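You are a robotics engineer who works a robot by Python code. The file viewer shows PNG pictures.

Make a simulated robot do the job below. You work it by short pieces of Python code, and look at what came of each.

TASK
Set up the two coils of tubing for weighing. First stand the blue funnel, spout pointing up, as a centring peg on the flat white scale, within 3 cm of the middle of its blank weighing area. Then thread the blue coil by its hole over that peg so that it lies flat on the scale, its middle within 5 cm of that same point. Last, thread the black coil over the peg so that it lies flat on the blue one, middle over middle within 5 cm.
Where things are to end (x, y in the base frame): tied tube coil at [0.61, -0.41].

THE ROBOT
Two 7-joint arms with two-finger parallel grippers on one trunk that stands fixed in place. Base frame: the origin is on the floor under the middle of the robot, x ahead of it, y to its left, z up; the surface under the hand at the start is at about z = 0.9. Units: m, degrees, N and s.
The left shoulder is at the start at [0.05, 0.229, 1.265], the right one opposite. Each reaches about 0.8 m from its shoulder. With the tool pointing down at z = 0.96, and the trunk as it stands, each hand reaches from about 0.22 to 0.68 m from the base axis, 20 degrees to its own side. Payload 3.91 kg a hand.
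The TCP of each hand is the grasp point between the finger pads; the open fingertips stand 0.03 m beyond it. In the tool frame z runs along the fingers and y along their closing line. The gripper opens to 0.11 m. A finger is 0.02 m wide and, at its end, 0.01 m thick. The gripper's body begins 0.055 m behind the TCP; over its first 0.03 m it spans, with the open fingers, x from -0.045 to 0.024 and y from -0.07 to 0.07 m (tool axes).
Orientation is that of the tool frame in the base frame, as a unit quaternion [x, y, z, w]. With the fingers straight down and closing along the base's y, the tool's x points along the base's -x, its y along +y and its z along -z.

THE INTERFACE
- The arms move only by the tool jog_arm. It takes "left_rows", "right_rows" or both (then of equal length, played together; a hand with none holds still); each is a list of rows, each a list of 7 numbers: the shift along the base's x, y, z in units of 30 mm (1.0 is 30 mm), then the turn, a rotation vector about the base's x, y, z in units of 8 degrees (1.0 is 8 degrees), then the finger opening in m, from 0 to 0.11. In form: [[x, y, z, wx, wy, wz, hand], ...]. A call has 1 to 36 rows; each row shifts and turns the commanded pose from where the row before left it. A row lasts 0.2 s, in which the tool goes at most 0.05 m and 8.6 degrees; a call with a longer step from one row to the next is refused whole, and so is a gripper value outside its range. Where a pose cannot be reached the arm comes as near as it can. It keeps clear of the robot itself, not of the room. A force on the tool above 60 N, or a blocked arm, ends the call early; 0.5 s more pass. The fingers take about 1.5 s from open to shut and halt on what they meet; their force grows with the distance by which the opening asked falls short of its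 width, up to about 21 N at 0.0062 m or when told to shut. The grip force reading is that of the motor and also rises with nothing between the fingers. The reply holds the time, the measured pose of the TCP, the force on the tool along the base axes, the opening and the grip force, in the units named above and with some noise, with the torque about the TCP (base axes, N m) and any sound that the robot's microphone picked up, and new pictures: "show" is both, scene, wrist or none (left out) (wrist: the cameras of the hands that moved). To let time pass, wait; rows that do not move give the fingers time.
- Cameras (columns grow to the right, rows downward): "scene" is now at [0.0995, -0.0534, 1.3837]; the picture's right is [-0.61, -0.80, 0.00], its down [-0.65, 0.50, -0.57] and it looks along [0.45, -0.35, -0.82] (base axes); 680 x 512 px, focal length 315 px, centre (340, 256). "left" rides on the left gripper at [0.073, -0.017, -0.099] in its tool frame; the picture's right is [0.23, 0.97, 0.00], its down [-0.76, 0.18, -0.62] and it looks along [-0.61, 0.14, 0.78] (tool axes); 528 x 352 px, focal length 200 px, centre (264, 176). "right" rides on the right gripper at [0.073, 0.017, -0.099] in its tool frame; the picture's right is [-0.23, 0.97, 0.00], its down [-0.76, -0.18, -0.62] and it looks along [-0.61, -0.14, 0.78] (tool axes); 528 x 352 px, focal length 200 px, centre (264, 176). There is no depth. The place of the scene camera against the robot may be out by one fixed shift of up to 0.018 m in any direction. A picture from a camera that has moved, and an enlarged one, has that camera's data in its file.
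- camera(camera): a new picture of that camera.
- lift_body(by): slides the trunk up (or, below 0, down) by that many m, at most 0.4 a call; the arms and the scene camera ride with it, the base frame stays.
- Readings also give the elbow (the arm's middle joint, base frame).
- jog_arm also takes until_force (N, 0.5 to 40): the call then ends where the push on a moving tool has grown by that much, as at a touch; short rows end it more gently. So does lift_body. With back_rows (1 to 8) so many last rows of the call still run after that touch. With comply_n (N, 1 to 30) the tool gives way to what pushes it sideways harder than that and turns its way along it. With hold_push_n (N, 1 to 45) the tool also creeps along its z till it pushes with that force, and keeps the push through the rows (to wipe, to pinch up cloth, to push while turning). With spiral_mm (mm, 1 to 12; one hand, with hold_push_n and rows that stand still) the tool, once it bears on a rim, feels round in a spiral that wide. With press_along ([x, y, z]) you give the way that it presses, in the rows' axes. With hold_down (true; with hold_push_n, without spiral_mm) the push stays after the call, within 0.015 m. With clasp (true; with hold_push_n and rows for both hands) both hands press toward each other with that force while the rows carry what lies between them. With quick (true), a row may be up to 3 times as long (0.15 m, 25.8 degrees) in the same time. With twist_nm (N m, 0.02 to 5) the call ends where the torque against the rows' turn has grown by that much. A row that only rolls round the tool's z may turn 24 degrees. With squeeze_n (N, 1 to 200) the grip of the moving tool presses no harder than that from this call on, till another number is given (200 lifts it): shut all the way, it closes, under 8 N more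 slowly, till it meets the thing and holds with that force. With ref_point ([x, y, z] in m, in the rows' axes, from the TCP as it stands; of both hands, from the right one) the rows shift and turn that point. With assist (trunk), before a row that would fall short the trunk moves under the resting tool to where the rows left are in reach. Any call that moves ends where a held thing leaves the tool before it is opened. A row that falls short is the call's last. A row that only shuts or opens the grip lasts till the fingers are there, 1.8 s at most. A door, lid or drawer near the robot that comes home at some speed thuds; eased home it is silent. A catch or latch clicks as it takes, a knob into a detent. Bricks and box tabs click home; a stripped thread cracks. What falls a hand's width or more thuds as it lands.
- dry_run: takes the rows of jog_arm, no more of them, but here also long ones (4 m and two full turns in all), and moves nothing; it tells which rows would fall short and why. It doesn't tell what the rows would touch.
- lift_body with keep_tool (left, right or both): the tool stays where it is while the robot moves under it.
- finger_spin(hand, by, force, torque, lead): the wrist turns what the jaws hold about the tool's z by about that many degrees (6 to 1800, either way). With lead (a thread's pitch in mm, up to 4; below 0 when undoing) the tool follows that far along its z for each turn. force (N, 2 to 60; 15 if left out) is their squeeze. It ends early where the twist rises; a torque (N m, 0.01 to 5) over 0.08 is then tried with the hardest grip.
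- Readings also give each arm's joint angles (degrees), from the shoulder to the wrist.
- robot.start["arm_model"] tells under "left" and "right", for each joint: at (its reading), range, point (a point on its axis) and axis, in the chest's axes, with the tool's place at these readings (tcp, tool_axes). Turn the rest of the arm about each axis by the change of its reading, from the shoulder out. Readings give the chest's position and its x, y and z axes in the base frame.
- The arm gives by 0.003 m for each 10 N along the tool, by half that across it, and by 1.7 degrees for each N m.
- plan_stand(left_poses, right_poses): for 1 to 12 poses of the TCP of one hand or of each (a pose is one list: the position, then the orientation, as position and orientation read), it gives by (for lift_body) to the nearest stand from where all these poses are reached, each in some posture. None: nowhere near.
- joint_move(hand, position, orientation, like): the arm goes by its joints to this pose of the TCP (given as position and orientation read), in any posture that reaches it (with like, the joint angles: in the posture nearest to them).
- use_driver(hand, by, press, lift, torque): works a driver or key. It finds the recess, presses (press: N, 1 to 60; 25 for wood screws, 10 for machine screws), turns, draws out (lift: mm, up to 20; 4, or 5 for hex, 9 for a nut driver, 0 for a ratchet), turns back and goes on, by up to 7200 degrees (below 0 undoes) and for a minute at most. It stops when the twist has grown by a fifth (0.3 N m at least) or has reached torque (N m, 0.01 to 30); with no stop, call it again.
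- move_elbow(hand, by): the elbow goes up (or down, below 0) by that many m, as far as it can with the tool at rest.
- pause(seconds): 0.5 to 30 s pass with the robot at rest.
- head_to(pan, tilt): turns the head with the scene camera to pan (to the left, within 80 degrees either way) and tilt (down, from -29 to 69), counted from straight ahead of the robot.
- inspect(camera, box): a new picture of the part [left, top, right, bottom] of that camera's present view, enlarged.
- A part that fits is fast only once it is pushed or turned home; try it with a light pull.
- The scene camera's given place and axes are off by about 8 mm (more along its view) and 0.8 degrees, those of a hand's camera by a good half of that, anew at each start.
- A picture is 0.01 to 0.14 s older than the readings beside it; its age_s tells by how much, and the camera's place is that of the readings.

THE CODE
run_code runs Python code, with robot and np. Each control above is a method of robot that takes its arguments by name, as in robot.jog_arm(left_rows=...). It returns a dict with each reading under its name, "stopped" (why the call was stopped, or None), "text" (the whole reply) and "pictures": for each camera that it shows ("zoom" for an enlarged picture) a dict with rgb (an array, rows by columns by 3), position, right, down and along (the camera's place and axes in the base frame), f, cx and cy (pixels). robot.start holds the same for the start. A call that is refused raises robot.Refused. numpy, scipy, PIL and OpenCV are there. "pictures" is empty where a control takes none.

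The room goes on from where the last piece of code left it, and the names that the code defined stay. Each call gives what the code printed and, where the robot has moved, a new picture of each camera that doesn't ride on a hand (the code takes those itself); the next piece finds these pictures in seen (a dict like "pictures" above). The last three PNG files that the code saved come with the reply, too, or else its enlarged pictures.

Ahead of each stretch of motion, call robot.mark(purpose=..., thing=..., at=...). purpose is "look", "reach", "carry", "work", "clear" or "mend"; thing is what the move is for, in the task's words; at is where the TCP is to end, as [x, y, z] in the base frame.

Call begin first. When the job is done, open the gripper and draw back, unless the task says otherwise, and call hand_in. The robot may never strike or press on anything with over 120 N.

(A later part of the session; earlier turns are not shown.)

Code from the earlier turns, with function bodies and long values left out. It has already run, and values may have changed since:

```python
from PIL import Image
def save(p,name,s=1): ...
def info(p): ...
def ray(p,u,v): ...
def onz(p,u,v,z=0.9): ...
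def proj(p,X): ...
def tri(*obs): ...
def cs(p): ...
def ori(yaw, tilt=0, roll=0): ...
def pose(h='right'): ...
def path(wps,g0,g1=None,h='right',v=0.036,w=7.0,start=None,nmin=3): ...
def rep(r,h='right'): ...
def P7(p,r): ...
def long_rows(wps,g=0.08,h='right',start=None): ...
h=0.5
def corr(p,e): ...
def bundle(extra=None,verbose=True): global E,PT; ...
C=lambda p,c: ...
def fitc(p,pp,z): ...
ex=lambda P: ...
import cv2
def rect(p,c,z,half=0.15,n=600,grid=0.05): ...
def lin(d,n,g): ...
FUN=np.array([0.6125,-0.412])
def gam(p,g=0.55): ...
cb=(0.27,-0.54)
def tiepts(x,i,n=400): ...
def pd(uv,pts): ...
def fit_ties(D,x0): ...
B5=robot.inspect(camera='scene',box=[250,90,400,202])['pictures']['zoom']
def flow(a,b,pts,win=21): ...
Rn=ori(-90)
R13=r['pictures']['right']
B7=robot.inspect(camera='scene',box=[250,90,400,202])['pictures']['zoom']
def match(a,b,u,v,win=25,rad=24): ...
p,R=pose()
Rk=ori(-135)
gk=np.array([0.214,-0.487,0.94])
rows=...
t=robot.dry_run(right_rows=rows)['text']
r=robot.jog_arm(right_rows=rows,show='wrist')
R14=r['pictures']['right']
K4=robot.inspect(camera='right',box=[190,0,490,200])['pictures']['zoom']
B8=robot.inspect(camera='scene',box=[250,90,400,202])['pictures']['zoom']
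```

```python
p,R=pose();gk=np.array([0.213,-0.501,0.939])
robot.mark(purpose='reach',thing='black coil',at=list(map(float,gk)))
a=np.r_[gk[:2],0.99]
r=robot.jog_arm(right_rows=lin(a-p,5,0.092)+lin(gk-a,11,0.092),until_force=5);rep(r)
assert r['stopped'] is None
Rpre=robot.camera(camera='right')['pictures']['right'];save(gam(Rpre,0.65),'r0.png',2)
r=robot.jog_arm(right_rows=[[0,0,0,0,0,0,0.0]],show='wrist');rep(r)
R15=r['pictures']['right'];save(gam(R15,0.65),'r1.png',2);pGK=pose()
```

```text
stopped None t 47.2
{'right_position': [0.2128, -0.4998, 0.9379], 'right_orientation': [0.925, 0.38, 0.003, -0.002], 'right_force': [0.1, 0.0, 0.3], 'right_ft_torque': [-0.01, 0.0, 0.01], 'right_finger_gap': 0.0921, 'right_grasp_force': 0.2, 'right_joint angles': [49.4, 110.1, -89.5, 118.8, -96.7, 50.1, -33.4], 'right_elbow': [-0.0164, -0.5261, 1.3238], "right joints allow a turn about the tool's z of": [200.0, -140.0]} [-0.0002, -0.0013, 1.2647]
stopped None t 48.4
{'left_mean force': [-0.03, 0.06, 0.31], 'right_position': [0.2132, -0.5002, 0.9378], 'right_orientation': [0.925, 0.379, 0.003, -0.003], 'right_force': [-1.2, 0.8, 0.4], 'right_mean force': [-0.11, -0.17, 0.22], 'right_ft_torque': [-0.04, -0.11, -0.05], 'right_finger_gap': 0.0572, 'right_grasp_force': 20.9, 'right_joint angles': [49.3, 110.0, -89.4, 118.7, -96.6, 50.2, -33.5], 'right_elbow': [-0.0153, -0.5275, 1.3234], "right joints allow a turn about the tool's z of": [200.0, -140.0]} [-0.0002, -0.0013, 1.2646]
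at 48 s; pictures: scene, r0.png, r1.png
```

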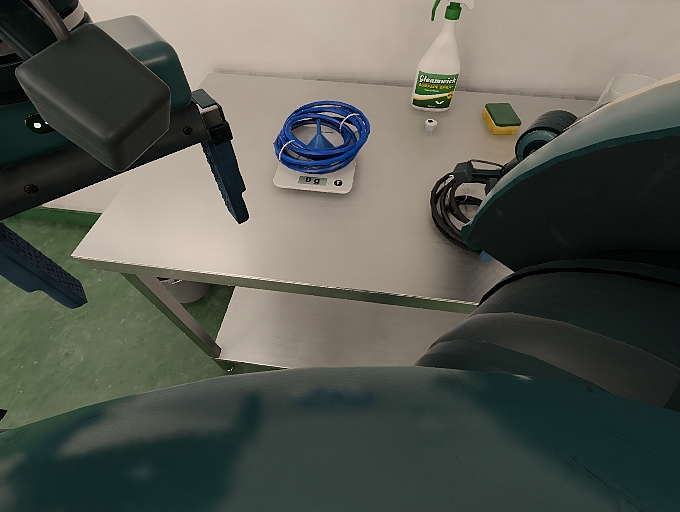

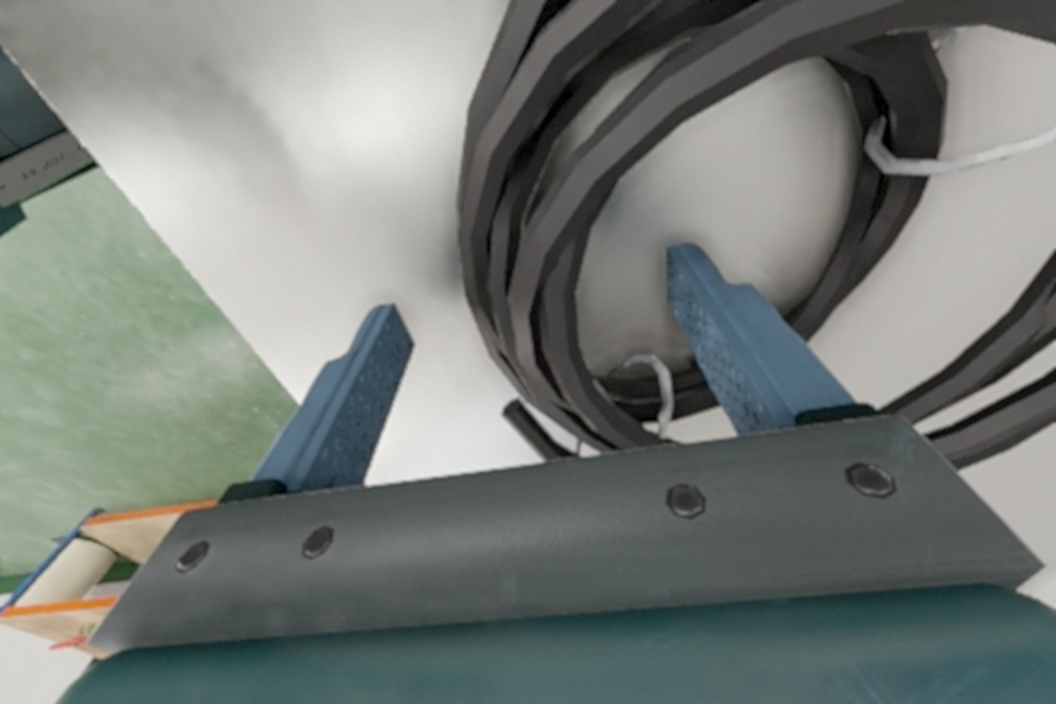

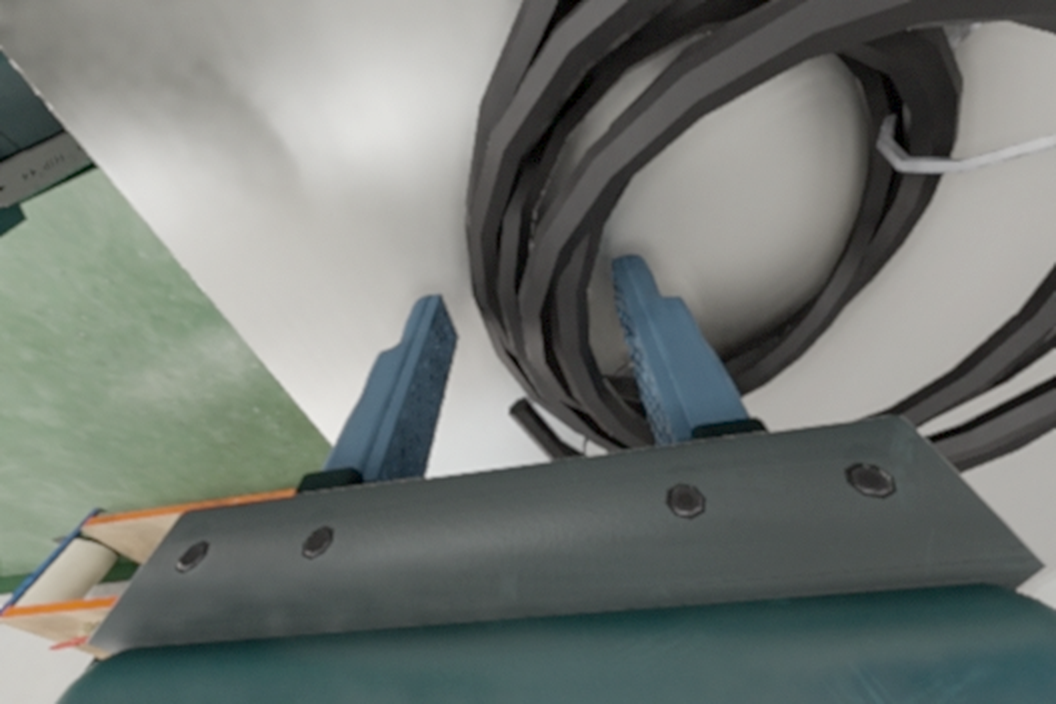

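```python
p,R=pose();Rq=ori(-85)
pk=np.r_[np.array([0.615,-0.416])-0.075*Rq.apply([0,1,0])[:2],1.01];print(pk)
robot.mark(purpose='carry',thing='black coil',at=list(map(float,pk)))
r=robot.jog_arm(right_rows=path([(p+[0.01,0.002,0.06],R)],0.0,v=0.018),show='wrist');rep(r)
R16=r['pictures']['right'];save(gam(R16,0.65),'r1.png',2)
```

```text
[ 0.5403 -0.4225  1.01  ]
stopped None t 50.1
{'right_position': [0.2238, -0.4984, 1.0008], 'right_orientation': [0.926, 0.378, 0.002, -0.004], 'right_force': [0.5, 0.5, -2.4], 'right_ft_torque': [0.09, 0.1, 0.01], 'right_finger_gap': 0.0572, 'right_grasp_force': 20.3, 'right_joint angles': [53.5, 115.1, -81.2, 122.1, -89.7, 61.2, -36.5], 'right_elbow': [-0.0388, -0.5165, 1.3342], "right joints allow a turn about the tool's z of": [200.0, -130.0]} [0.0004, -0.001, 1.2649]
at 50 s; pictures: scene, r1.png
```

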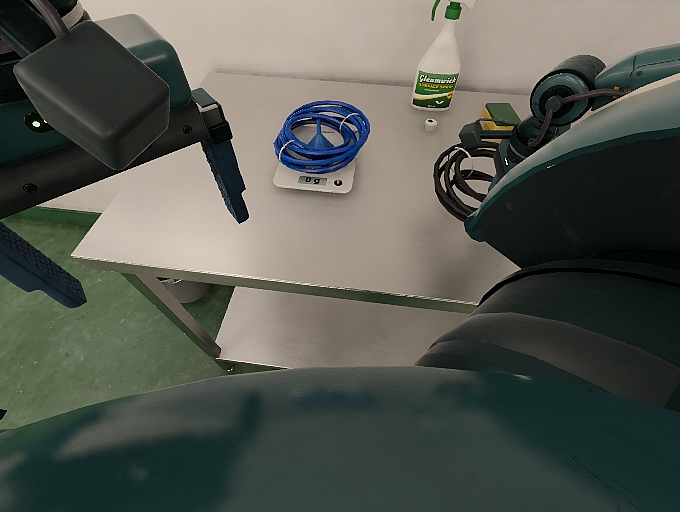

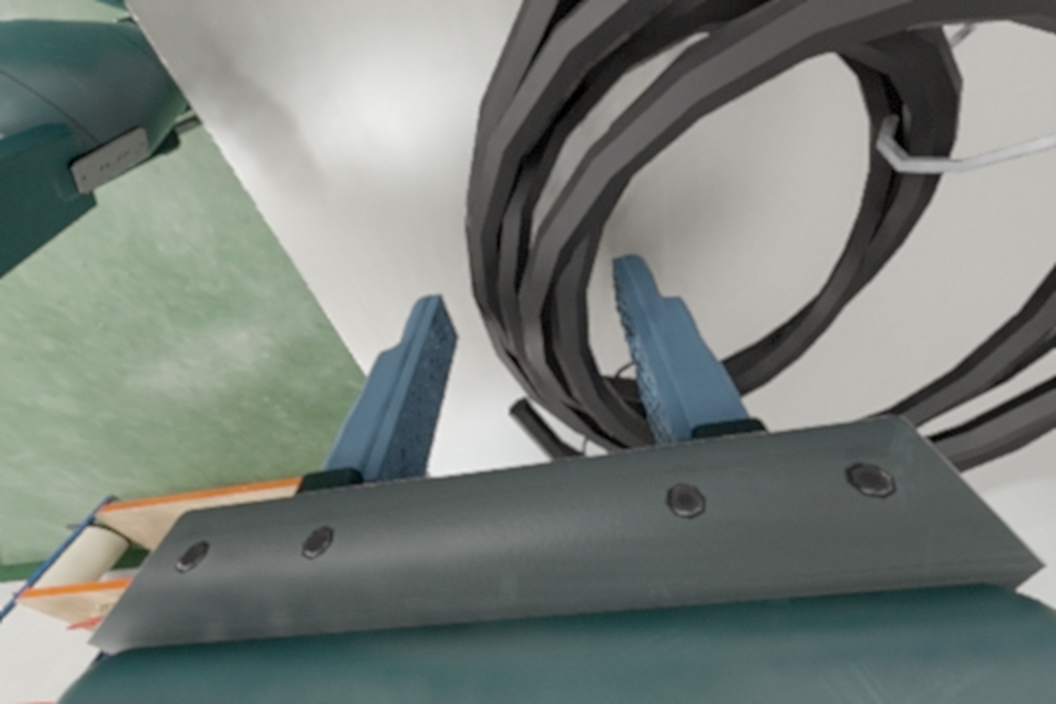

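```python
p,R=pose()
rows=path([([0.27,-0.487,1.06],ori(-127)),([0.40,-0.455,1.078],ori(-106)),(np.r_[pk[:2]+[-0.015,-0.003],1.068],ori(-87)),(np.r_[pk[:2],1.042],Rq)],0.0,v=0.028)
t=robot.dry_run(right_rows=rows)['text'];print(len(rows),t);assert 'every row' in t
r=robot.jog_arm(right_rows=rows,show='wrist');rep(r)
R17=r['pictures']['right'];save(gam(R17,0.7),'r1.png',2)
z=robot.inspect(camera='scene',box=[225,55,421,202])['pictures']['zoom'];save(z,'z1.png',1.5)
print(2*proj(C(R17,'r'),np.r_[FUN,0.9962]))
```

```text
16 every row is in reach
stopped None t 53.6
{'right_position': [0.541, -0.4227, 1.0419], 'right_orientation': [0.673, 0.739, -0.003, 0.002], 'right_force': [-0.4, -0.6, -1.9], 'right_ft_torque': [-0.02, 0.13, 0.02], 'right_finger_gap': 0.0572, 'right_grasp_force': 21.0, 'right_joint angles': [70.0, 52.5, -62.2, 68.0, -105.9, 96.0, -83.6], 'right_elbow': [0.2441, -0.4667, 1.2038], "right joints allow a turn about the tool's z of": [260.0, -90.0]} [0.0003, 0.0003, 1.2655]
[729.5403 224.2108]
at 54 s; pictures: scene, r1.png, z1.png
```

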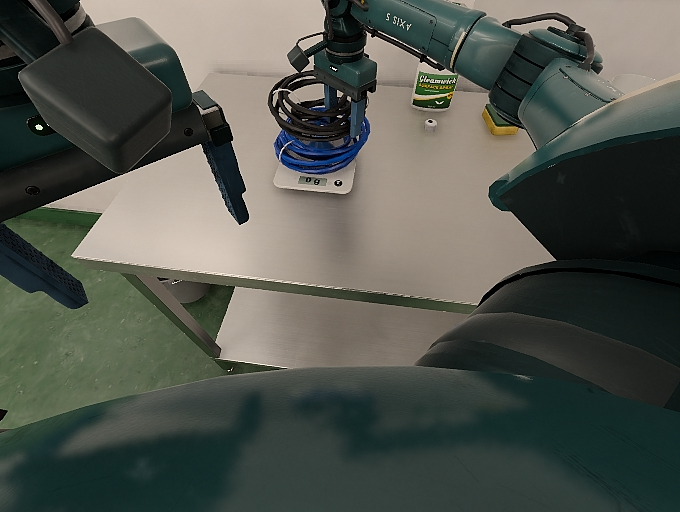

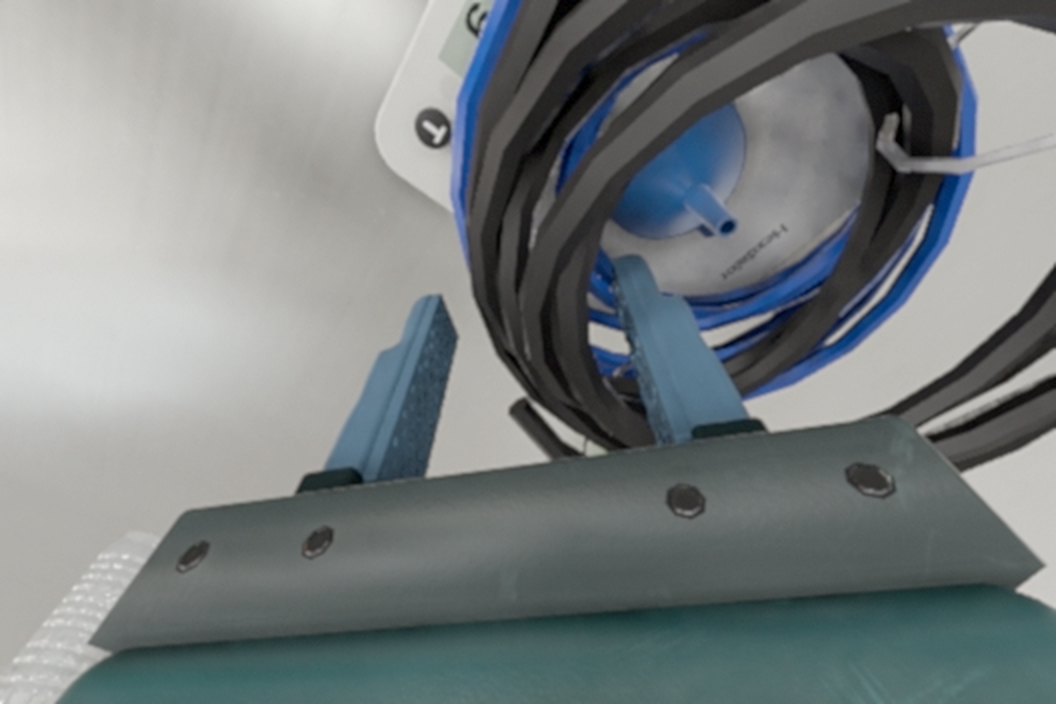

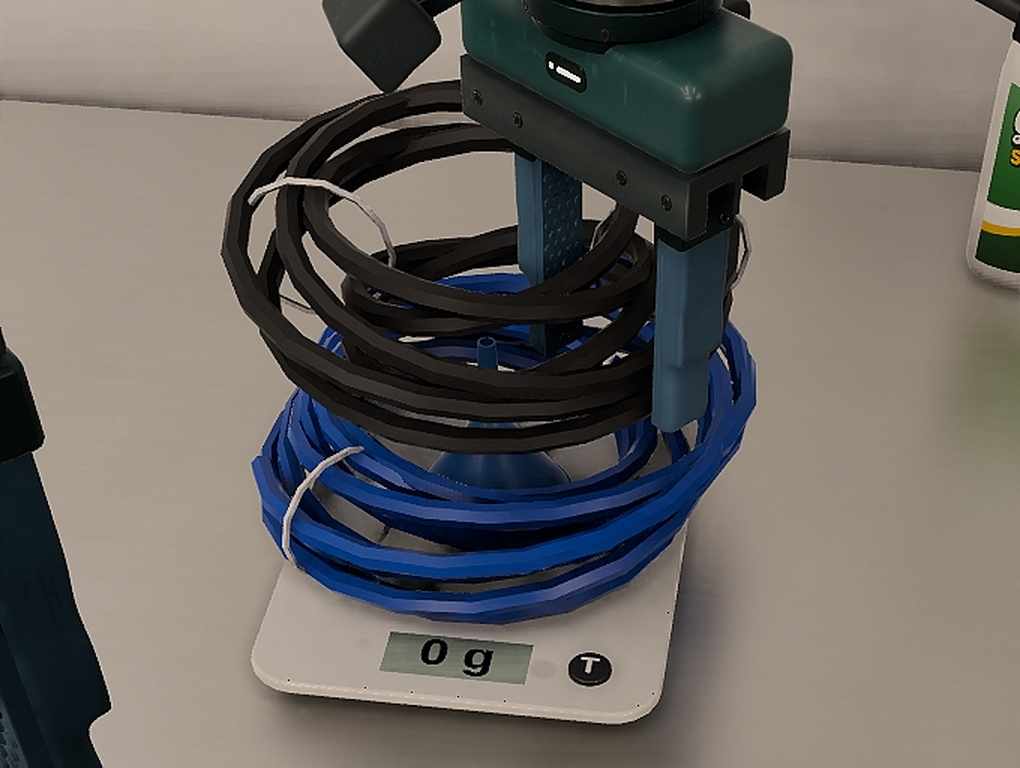

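```python
r=robot.jog_arm(right_rows=lin([0,0,-0.024],5,0.0)+lin([0,0,-0.018],10,0.0),until_force=2.0,show='wrist');rep(r)
R18=r['pictures']['right'];save(gam(R18,0.7),'r1.png',2)
zk1=robot.inspect(camera='scene',box=[235,70,411,202])['pictures']['zoom'];save(zk1,'z1.png',1.5)
```

```text
stopped stopped in row 11 (right hand): the force on the tool changed by as much as was asked; the commanded pose now lies on the row's line, as far along as the tool got t 56.2
{'right_position': [0.5394, -0.4213, 1.0123], 'right_orientation': [0.673, 0.739, -0.001, 0.002], 'right_force': [-0.2, 0.4, -1.2], 'right_ft_torque': [0.06, 0.12, 0.03], 'right_finger_gap': 0.057, 'right_grasp_force': 20.0, 'right_joint angles': [67.0, 52.2, -62.9, 67.3, -106.3, 92.4, -83.7], 'right_elbow': [0.2417, -0.4625, 1.1952], "right joints allow a turn about the tool's z of": [260.0, -90.0], 'stopped in row 11 (right hand)': "the force on the tool changed by as much as was asked; the commanded pose now lies on the row's line, as far along as the tool got"} [0.0001, 0.0003, 1.2654]
at 56 s; pictures: scene, r1.png, z1.png
```

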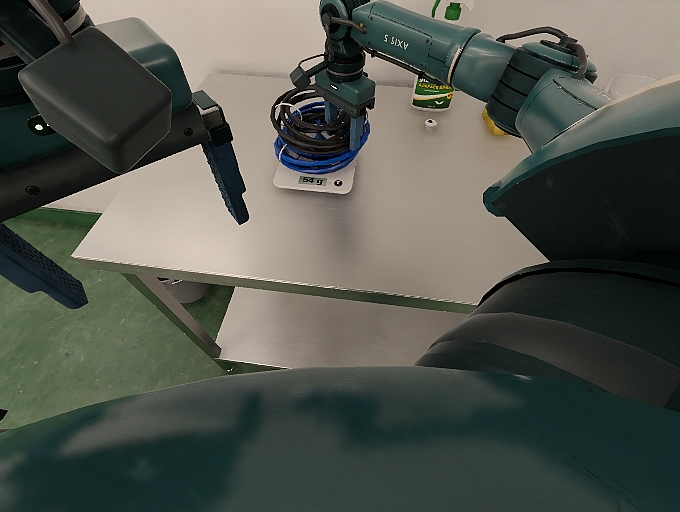

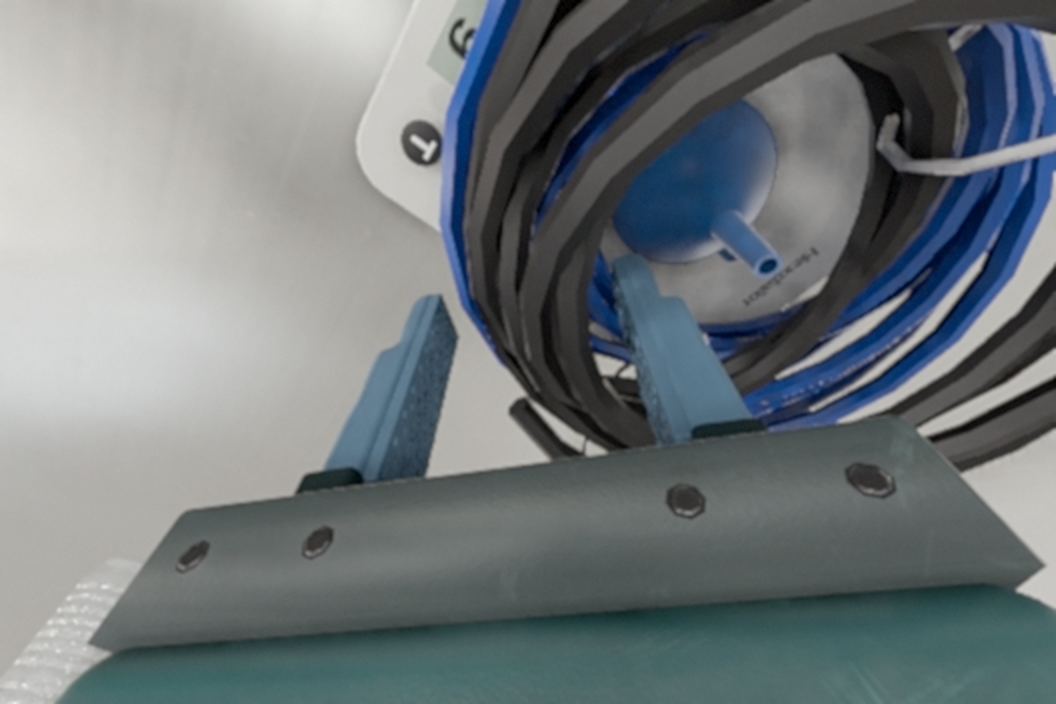

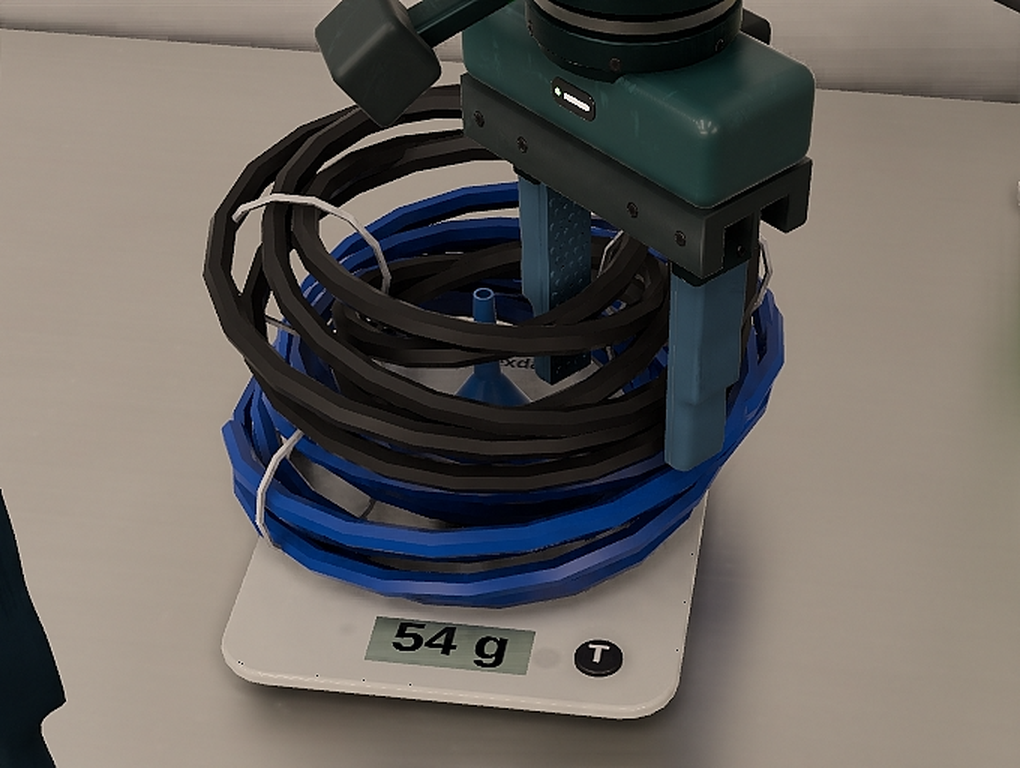

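```python
p,R=pose();pPK=pose()
end=p+[-0.06,-0.02,0.13]
robot.mark(purpose='clear',thing='black coil',at=list(map(float,end)))
rows=[[0,0,0,0,0,0,0.078]]+path([(p+[0,0,0.065],R),(end,R)],0.078,v=0.022)
r=robot.jog_arm(right_rows=rows,show='wrist');rep(r)
R19=r['pictures']['right'];save(gam(R19,0.7),'r1.png',2)
zk2=robot.inspect(camera='scene',box=[235,70,411,202])['pictures']['zoom'];save(zk2,'z1.png',2)
zr2=robot.inspect(camera='right',box=[240,0,495,170])['pictures']['zoom'];save(gam(zr2,0.7),'z2.png',2)
```

```text
stopped None t 59.3
{'right_position': [0.4794, -0.4424, 1.1414], 'right_orientation': [0.673, 0.739, -0.001, 0.002], 'right_force': [0.1, 0.4, 0.1], 'right_ft_torque': [0.03, 0.0, -0.03], 'right_finger_gap': 0.0779, 'right_grasp_force': 0.1, 'right_joint angles': [76.0, 64.0, -57.8, 82.9, -99.1, 108.4, -79.6], 'right_elbow': [0.1995, -0.498, 1.241], "right joints allow a turn about the tool's z of": [250.0, -90.0]} [-0.0, 0.0004, 1.2654]
at 59 s; pictures: scene, r1.png, z1.png, z2.png
```

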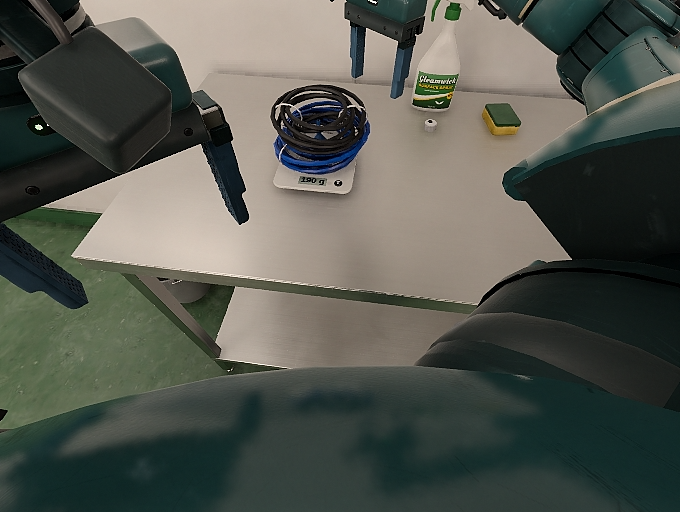

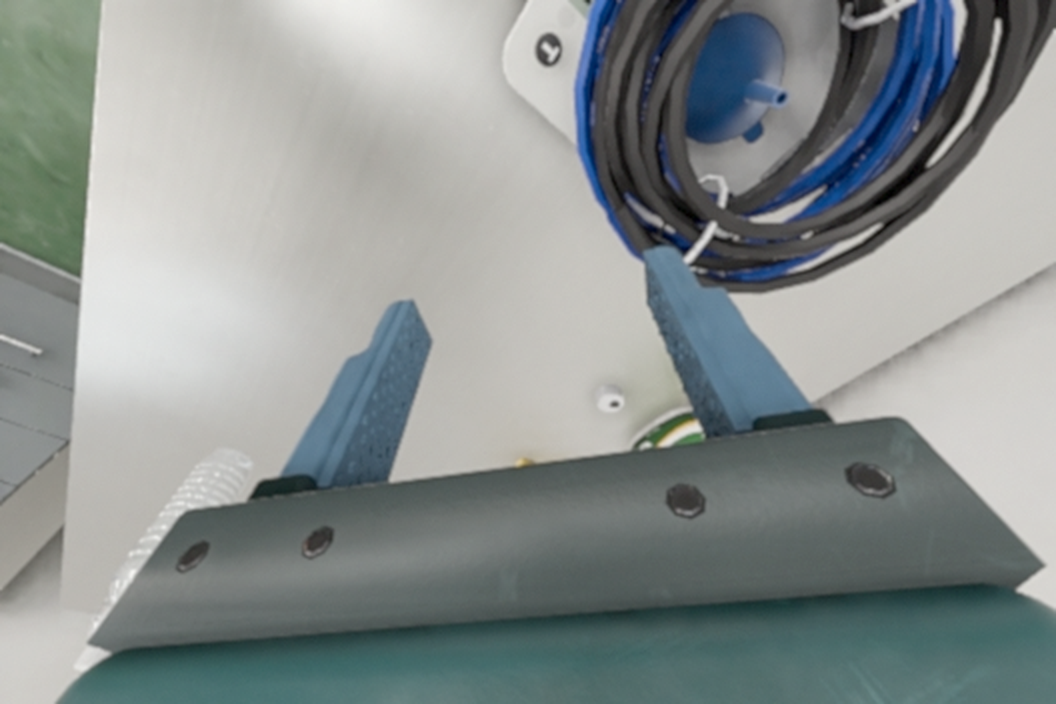

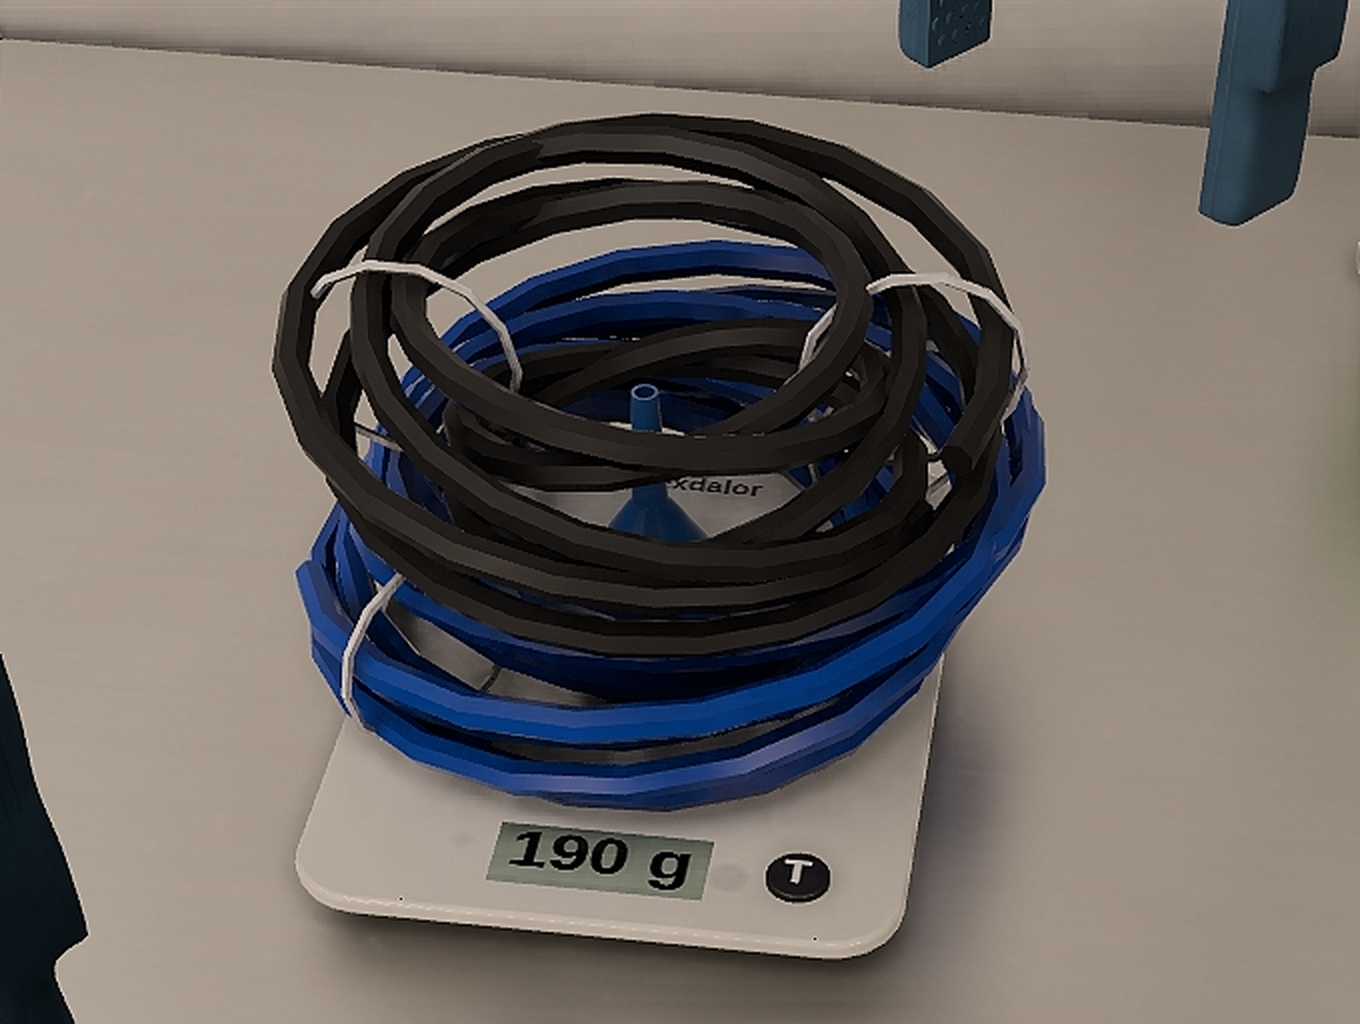

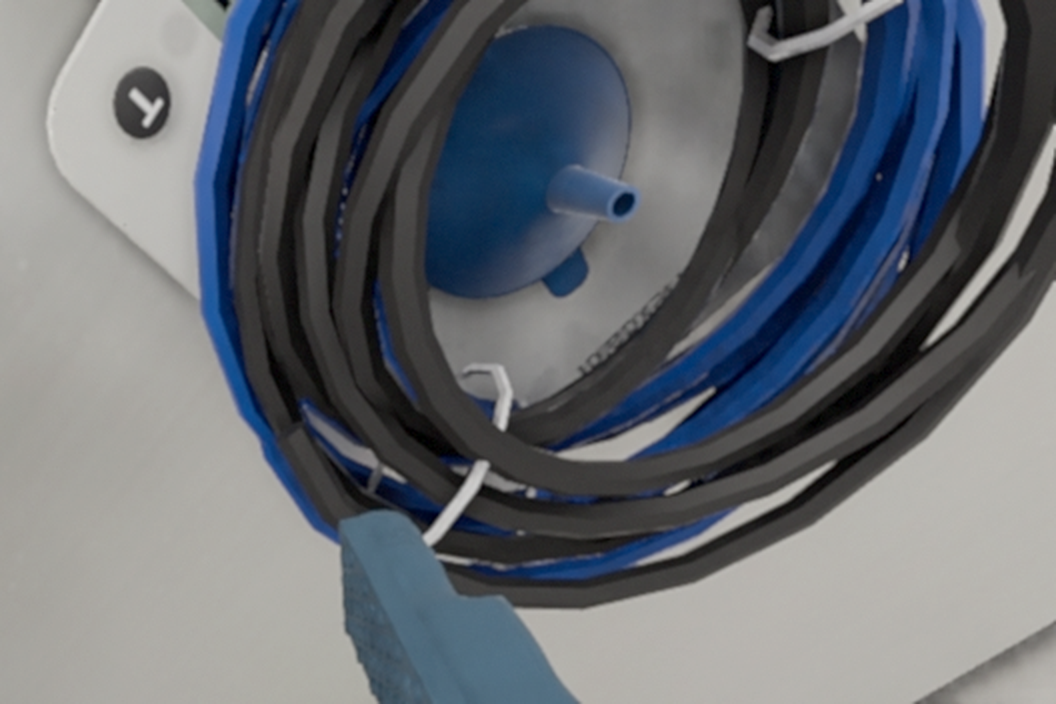

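```python
print('funnel tip',tri((C(zk2,'s'),645*h,393*h),(C(zr2,'r'),623*h,204*h)))
xk2=fit_ties([(C(zk2,'s'),0,2,[(315,293),(328,277),(370,264),(425,270),(468,291),(505,335),(518,378),(375,436)]),(C(zk2,'s'),1,2,[(872,289),(900,279),(945,279),(990,296),(1018,335),(1025,380),(1008,415),(830,312),(805,355)]),
(C(zr2,'r'),0,2,[(768,12),(757,40),(778,50),(830,33),(890,5)]),(C(zr2,'r'),1,2,[(465,373),(497,370),(506,398),(501,425),(480,468),(455,510),(428,541)])],[0.615,-0.416,0.88,0.069,0.031,0.027,1.002,0])
xb2=fit_ties([(C(B8,'s'),0,1.5,[(300,349),(280,351),(240,380),(213,420),(203,460),(205,485),(220,503),(333,458)]),(C(B8,'s'),1,1.5,[(620,298),(613,272),(620,235),(645,200),(680,177),(715,167),(742,172),(720,292)]),
(C(R13,'r'),1,2,[(955,342),(995,352),(1025,385),(1035,420),(1027,458),(1000,480),(895,408)])],[0.614,-0.42,1.56,0.085,0.032,0.027,0.947,0])
G=np.array([0.61,-0.41]);print('blue-goal',np.linalg.norm(xb2[:2]-G),'black-goal',np.linalg.norm(xk2[:2]-G),'black-blue',np.linalg.norm(xk2[:2]-xb2[:2]))
print(flow(zk1,zk2,[(160,143),(250,170),(138,182),(320,322),(152,283),(399,437)]))
```

```text
funnel tip (array([ 0.6129, -0.4137,  0.9968]), [np.float64(0.0012288880167864867), np.float64(0.0012288880167864343)])
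[ 0.6118 -0.4182  0.8824  0.0692  0.0301  0.0274  1.0036  0.0001] 1.2199410398534725
[ 0.6153 -0.4235  1.5625  0.0826  0.0321  0.0265  0.9474 -0.0001] 1.6487526043336092
blue-goal 0.014542227090720618 black-goal 0.008381697662246517 black-blue 0.006388299048972806
[(160, 143, 0.8, 1.0, 0.99), (250, 170, 0.0, 0.2, 0.96), (138, 182, 0.8, 1.0, 0.99), (320, 322, -0.8, 0.2, 0.96), (152, 283, 0.0, 0.2, 1.0), (399, 437, 0.0, 0.0, 0.99)]
at 59 s; pictures: none, as the robot has not moved
```

Request:
hand_in()

```text
Handed in.
```

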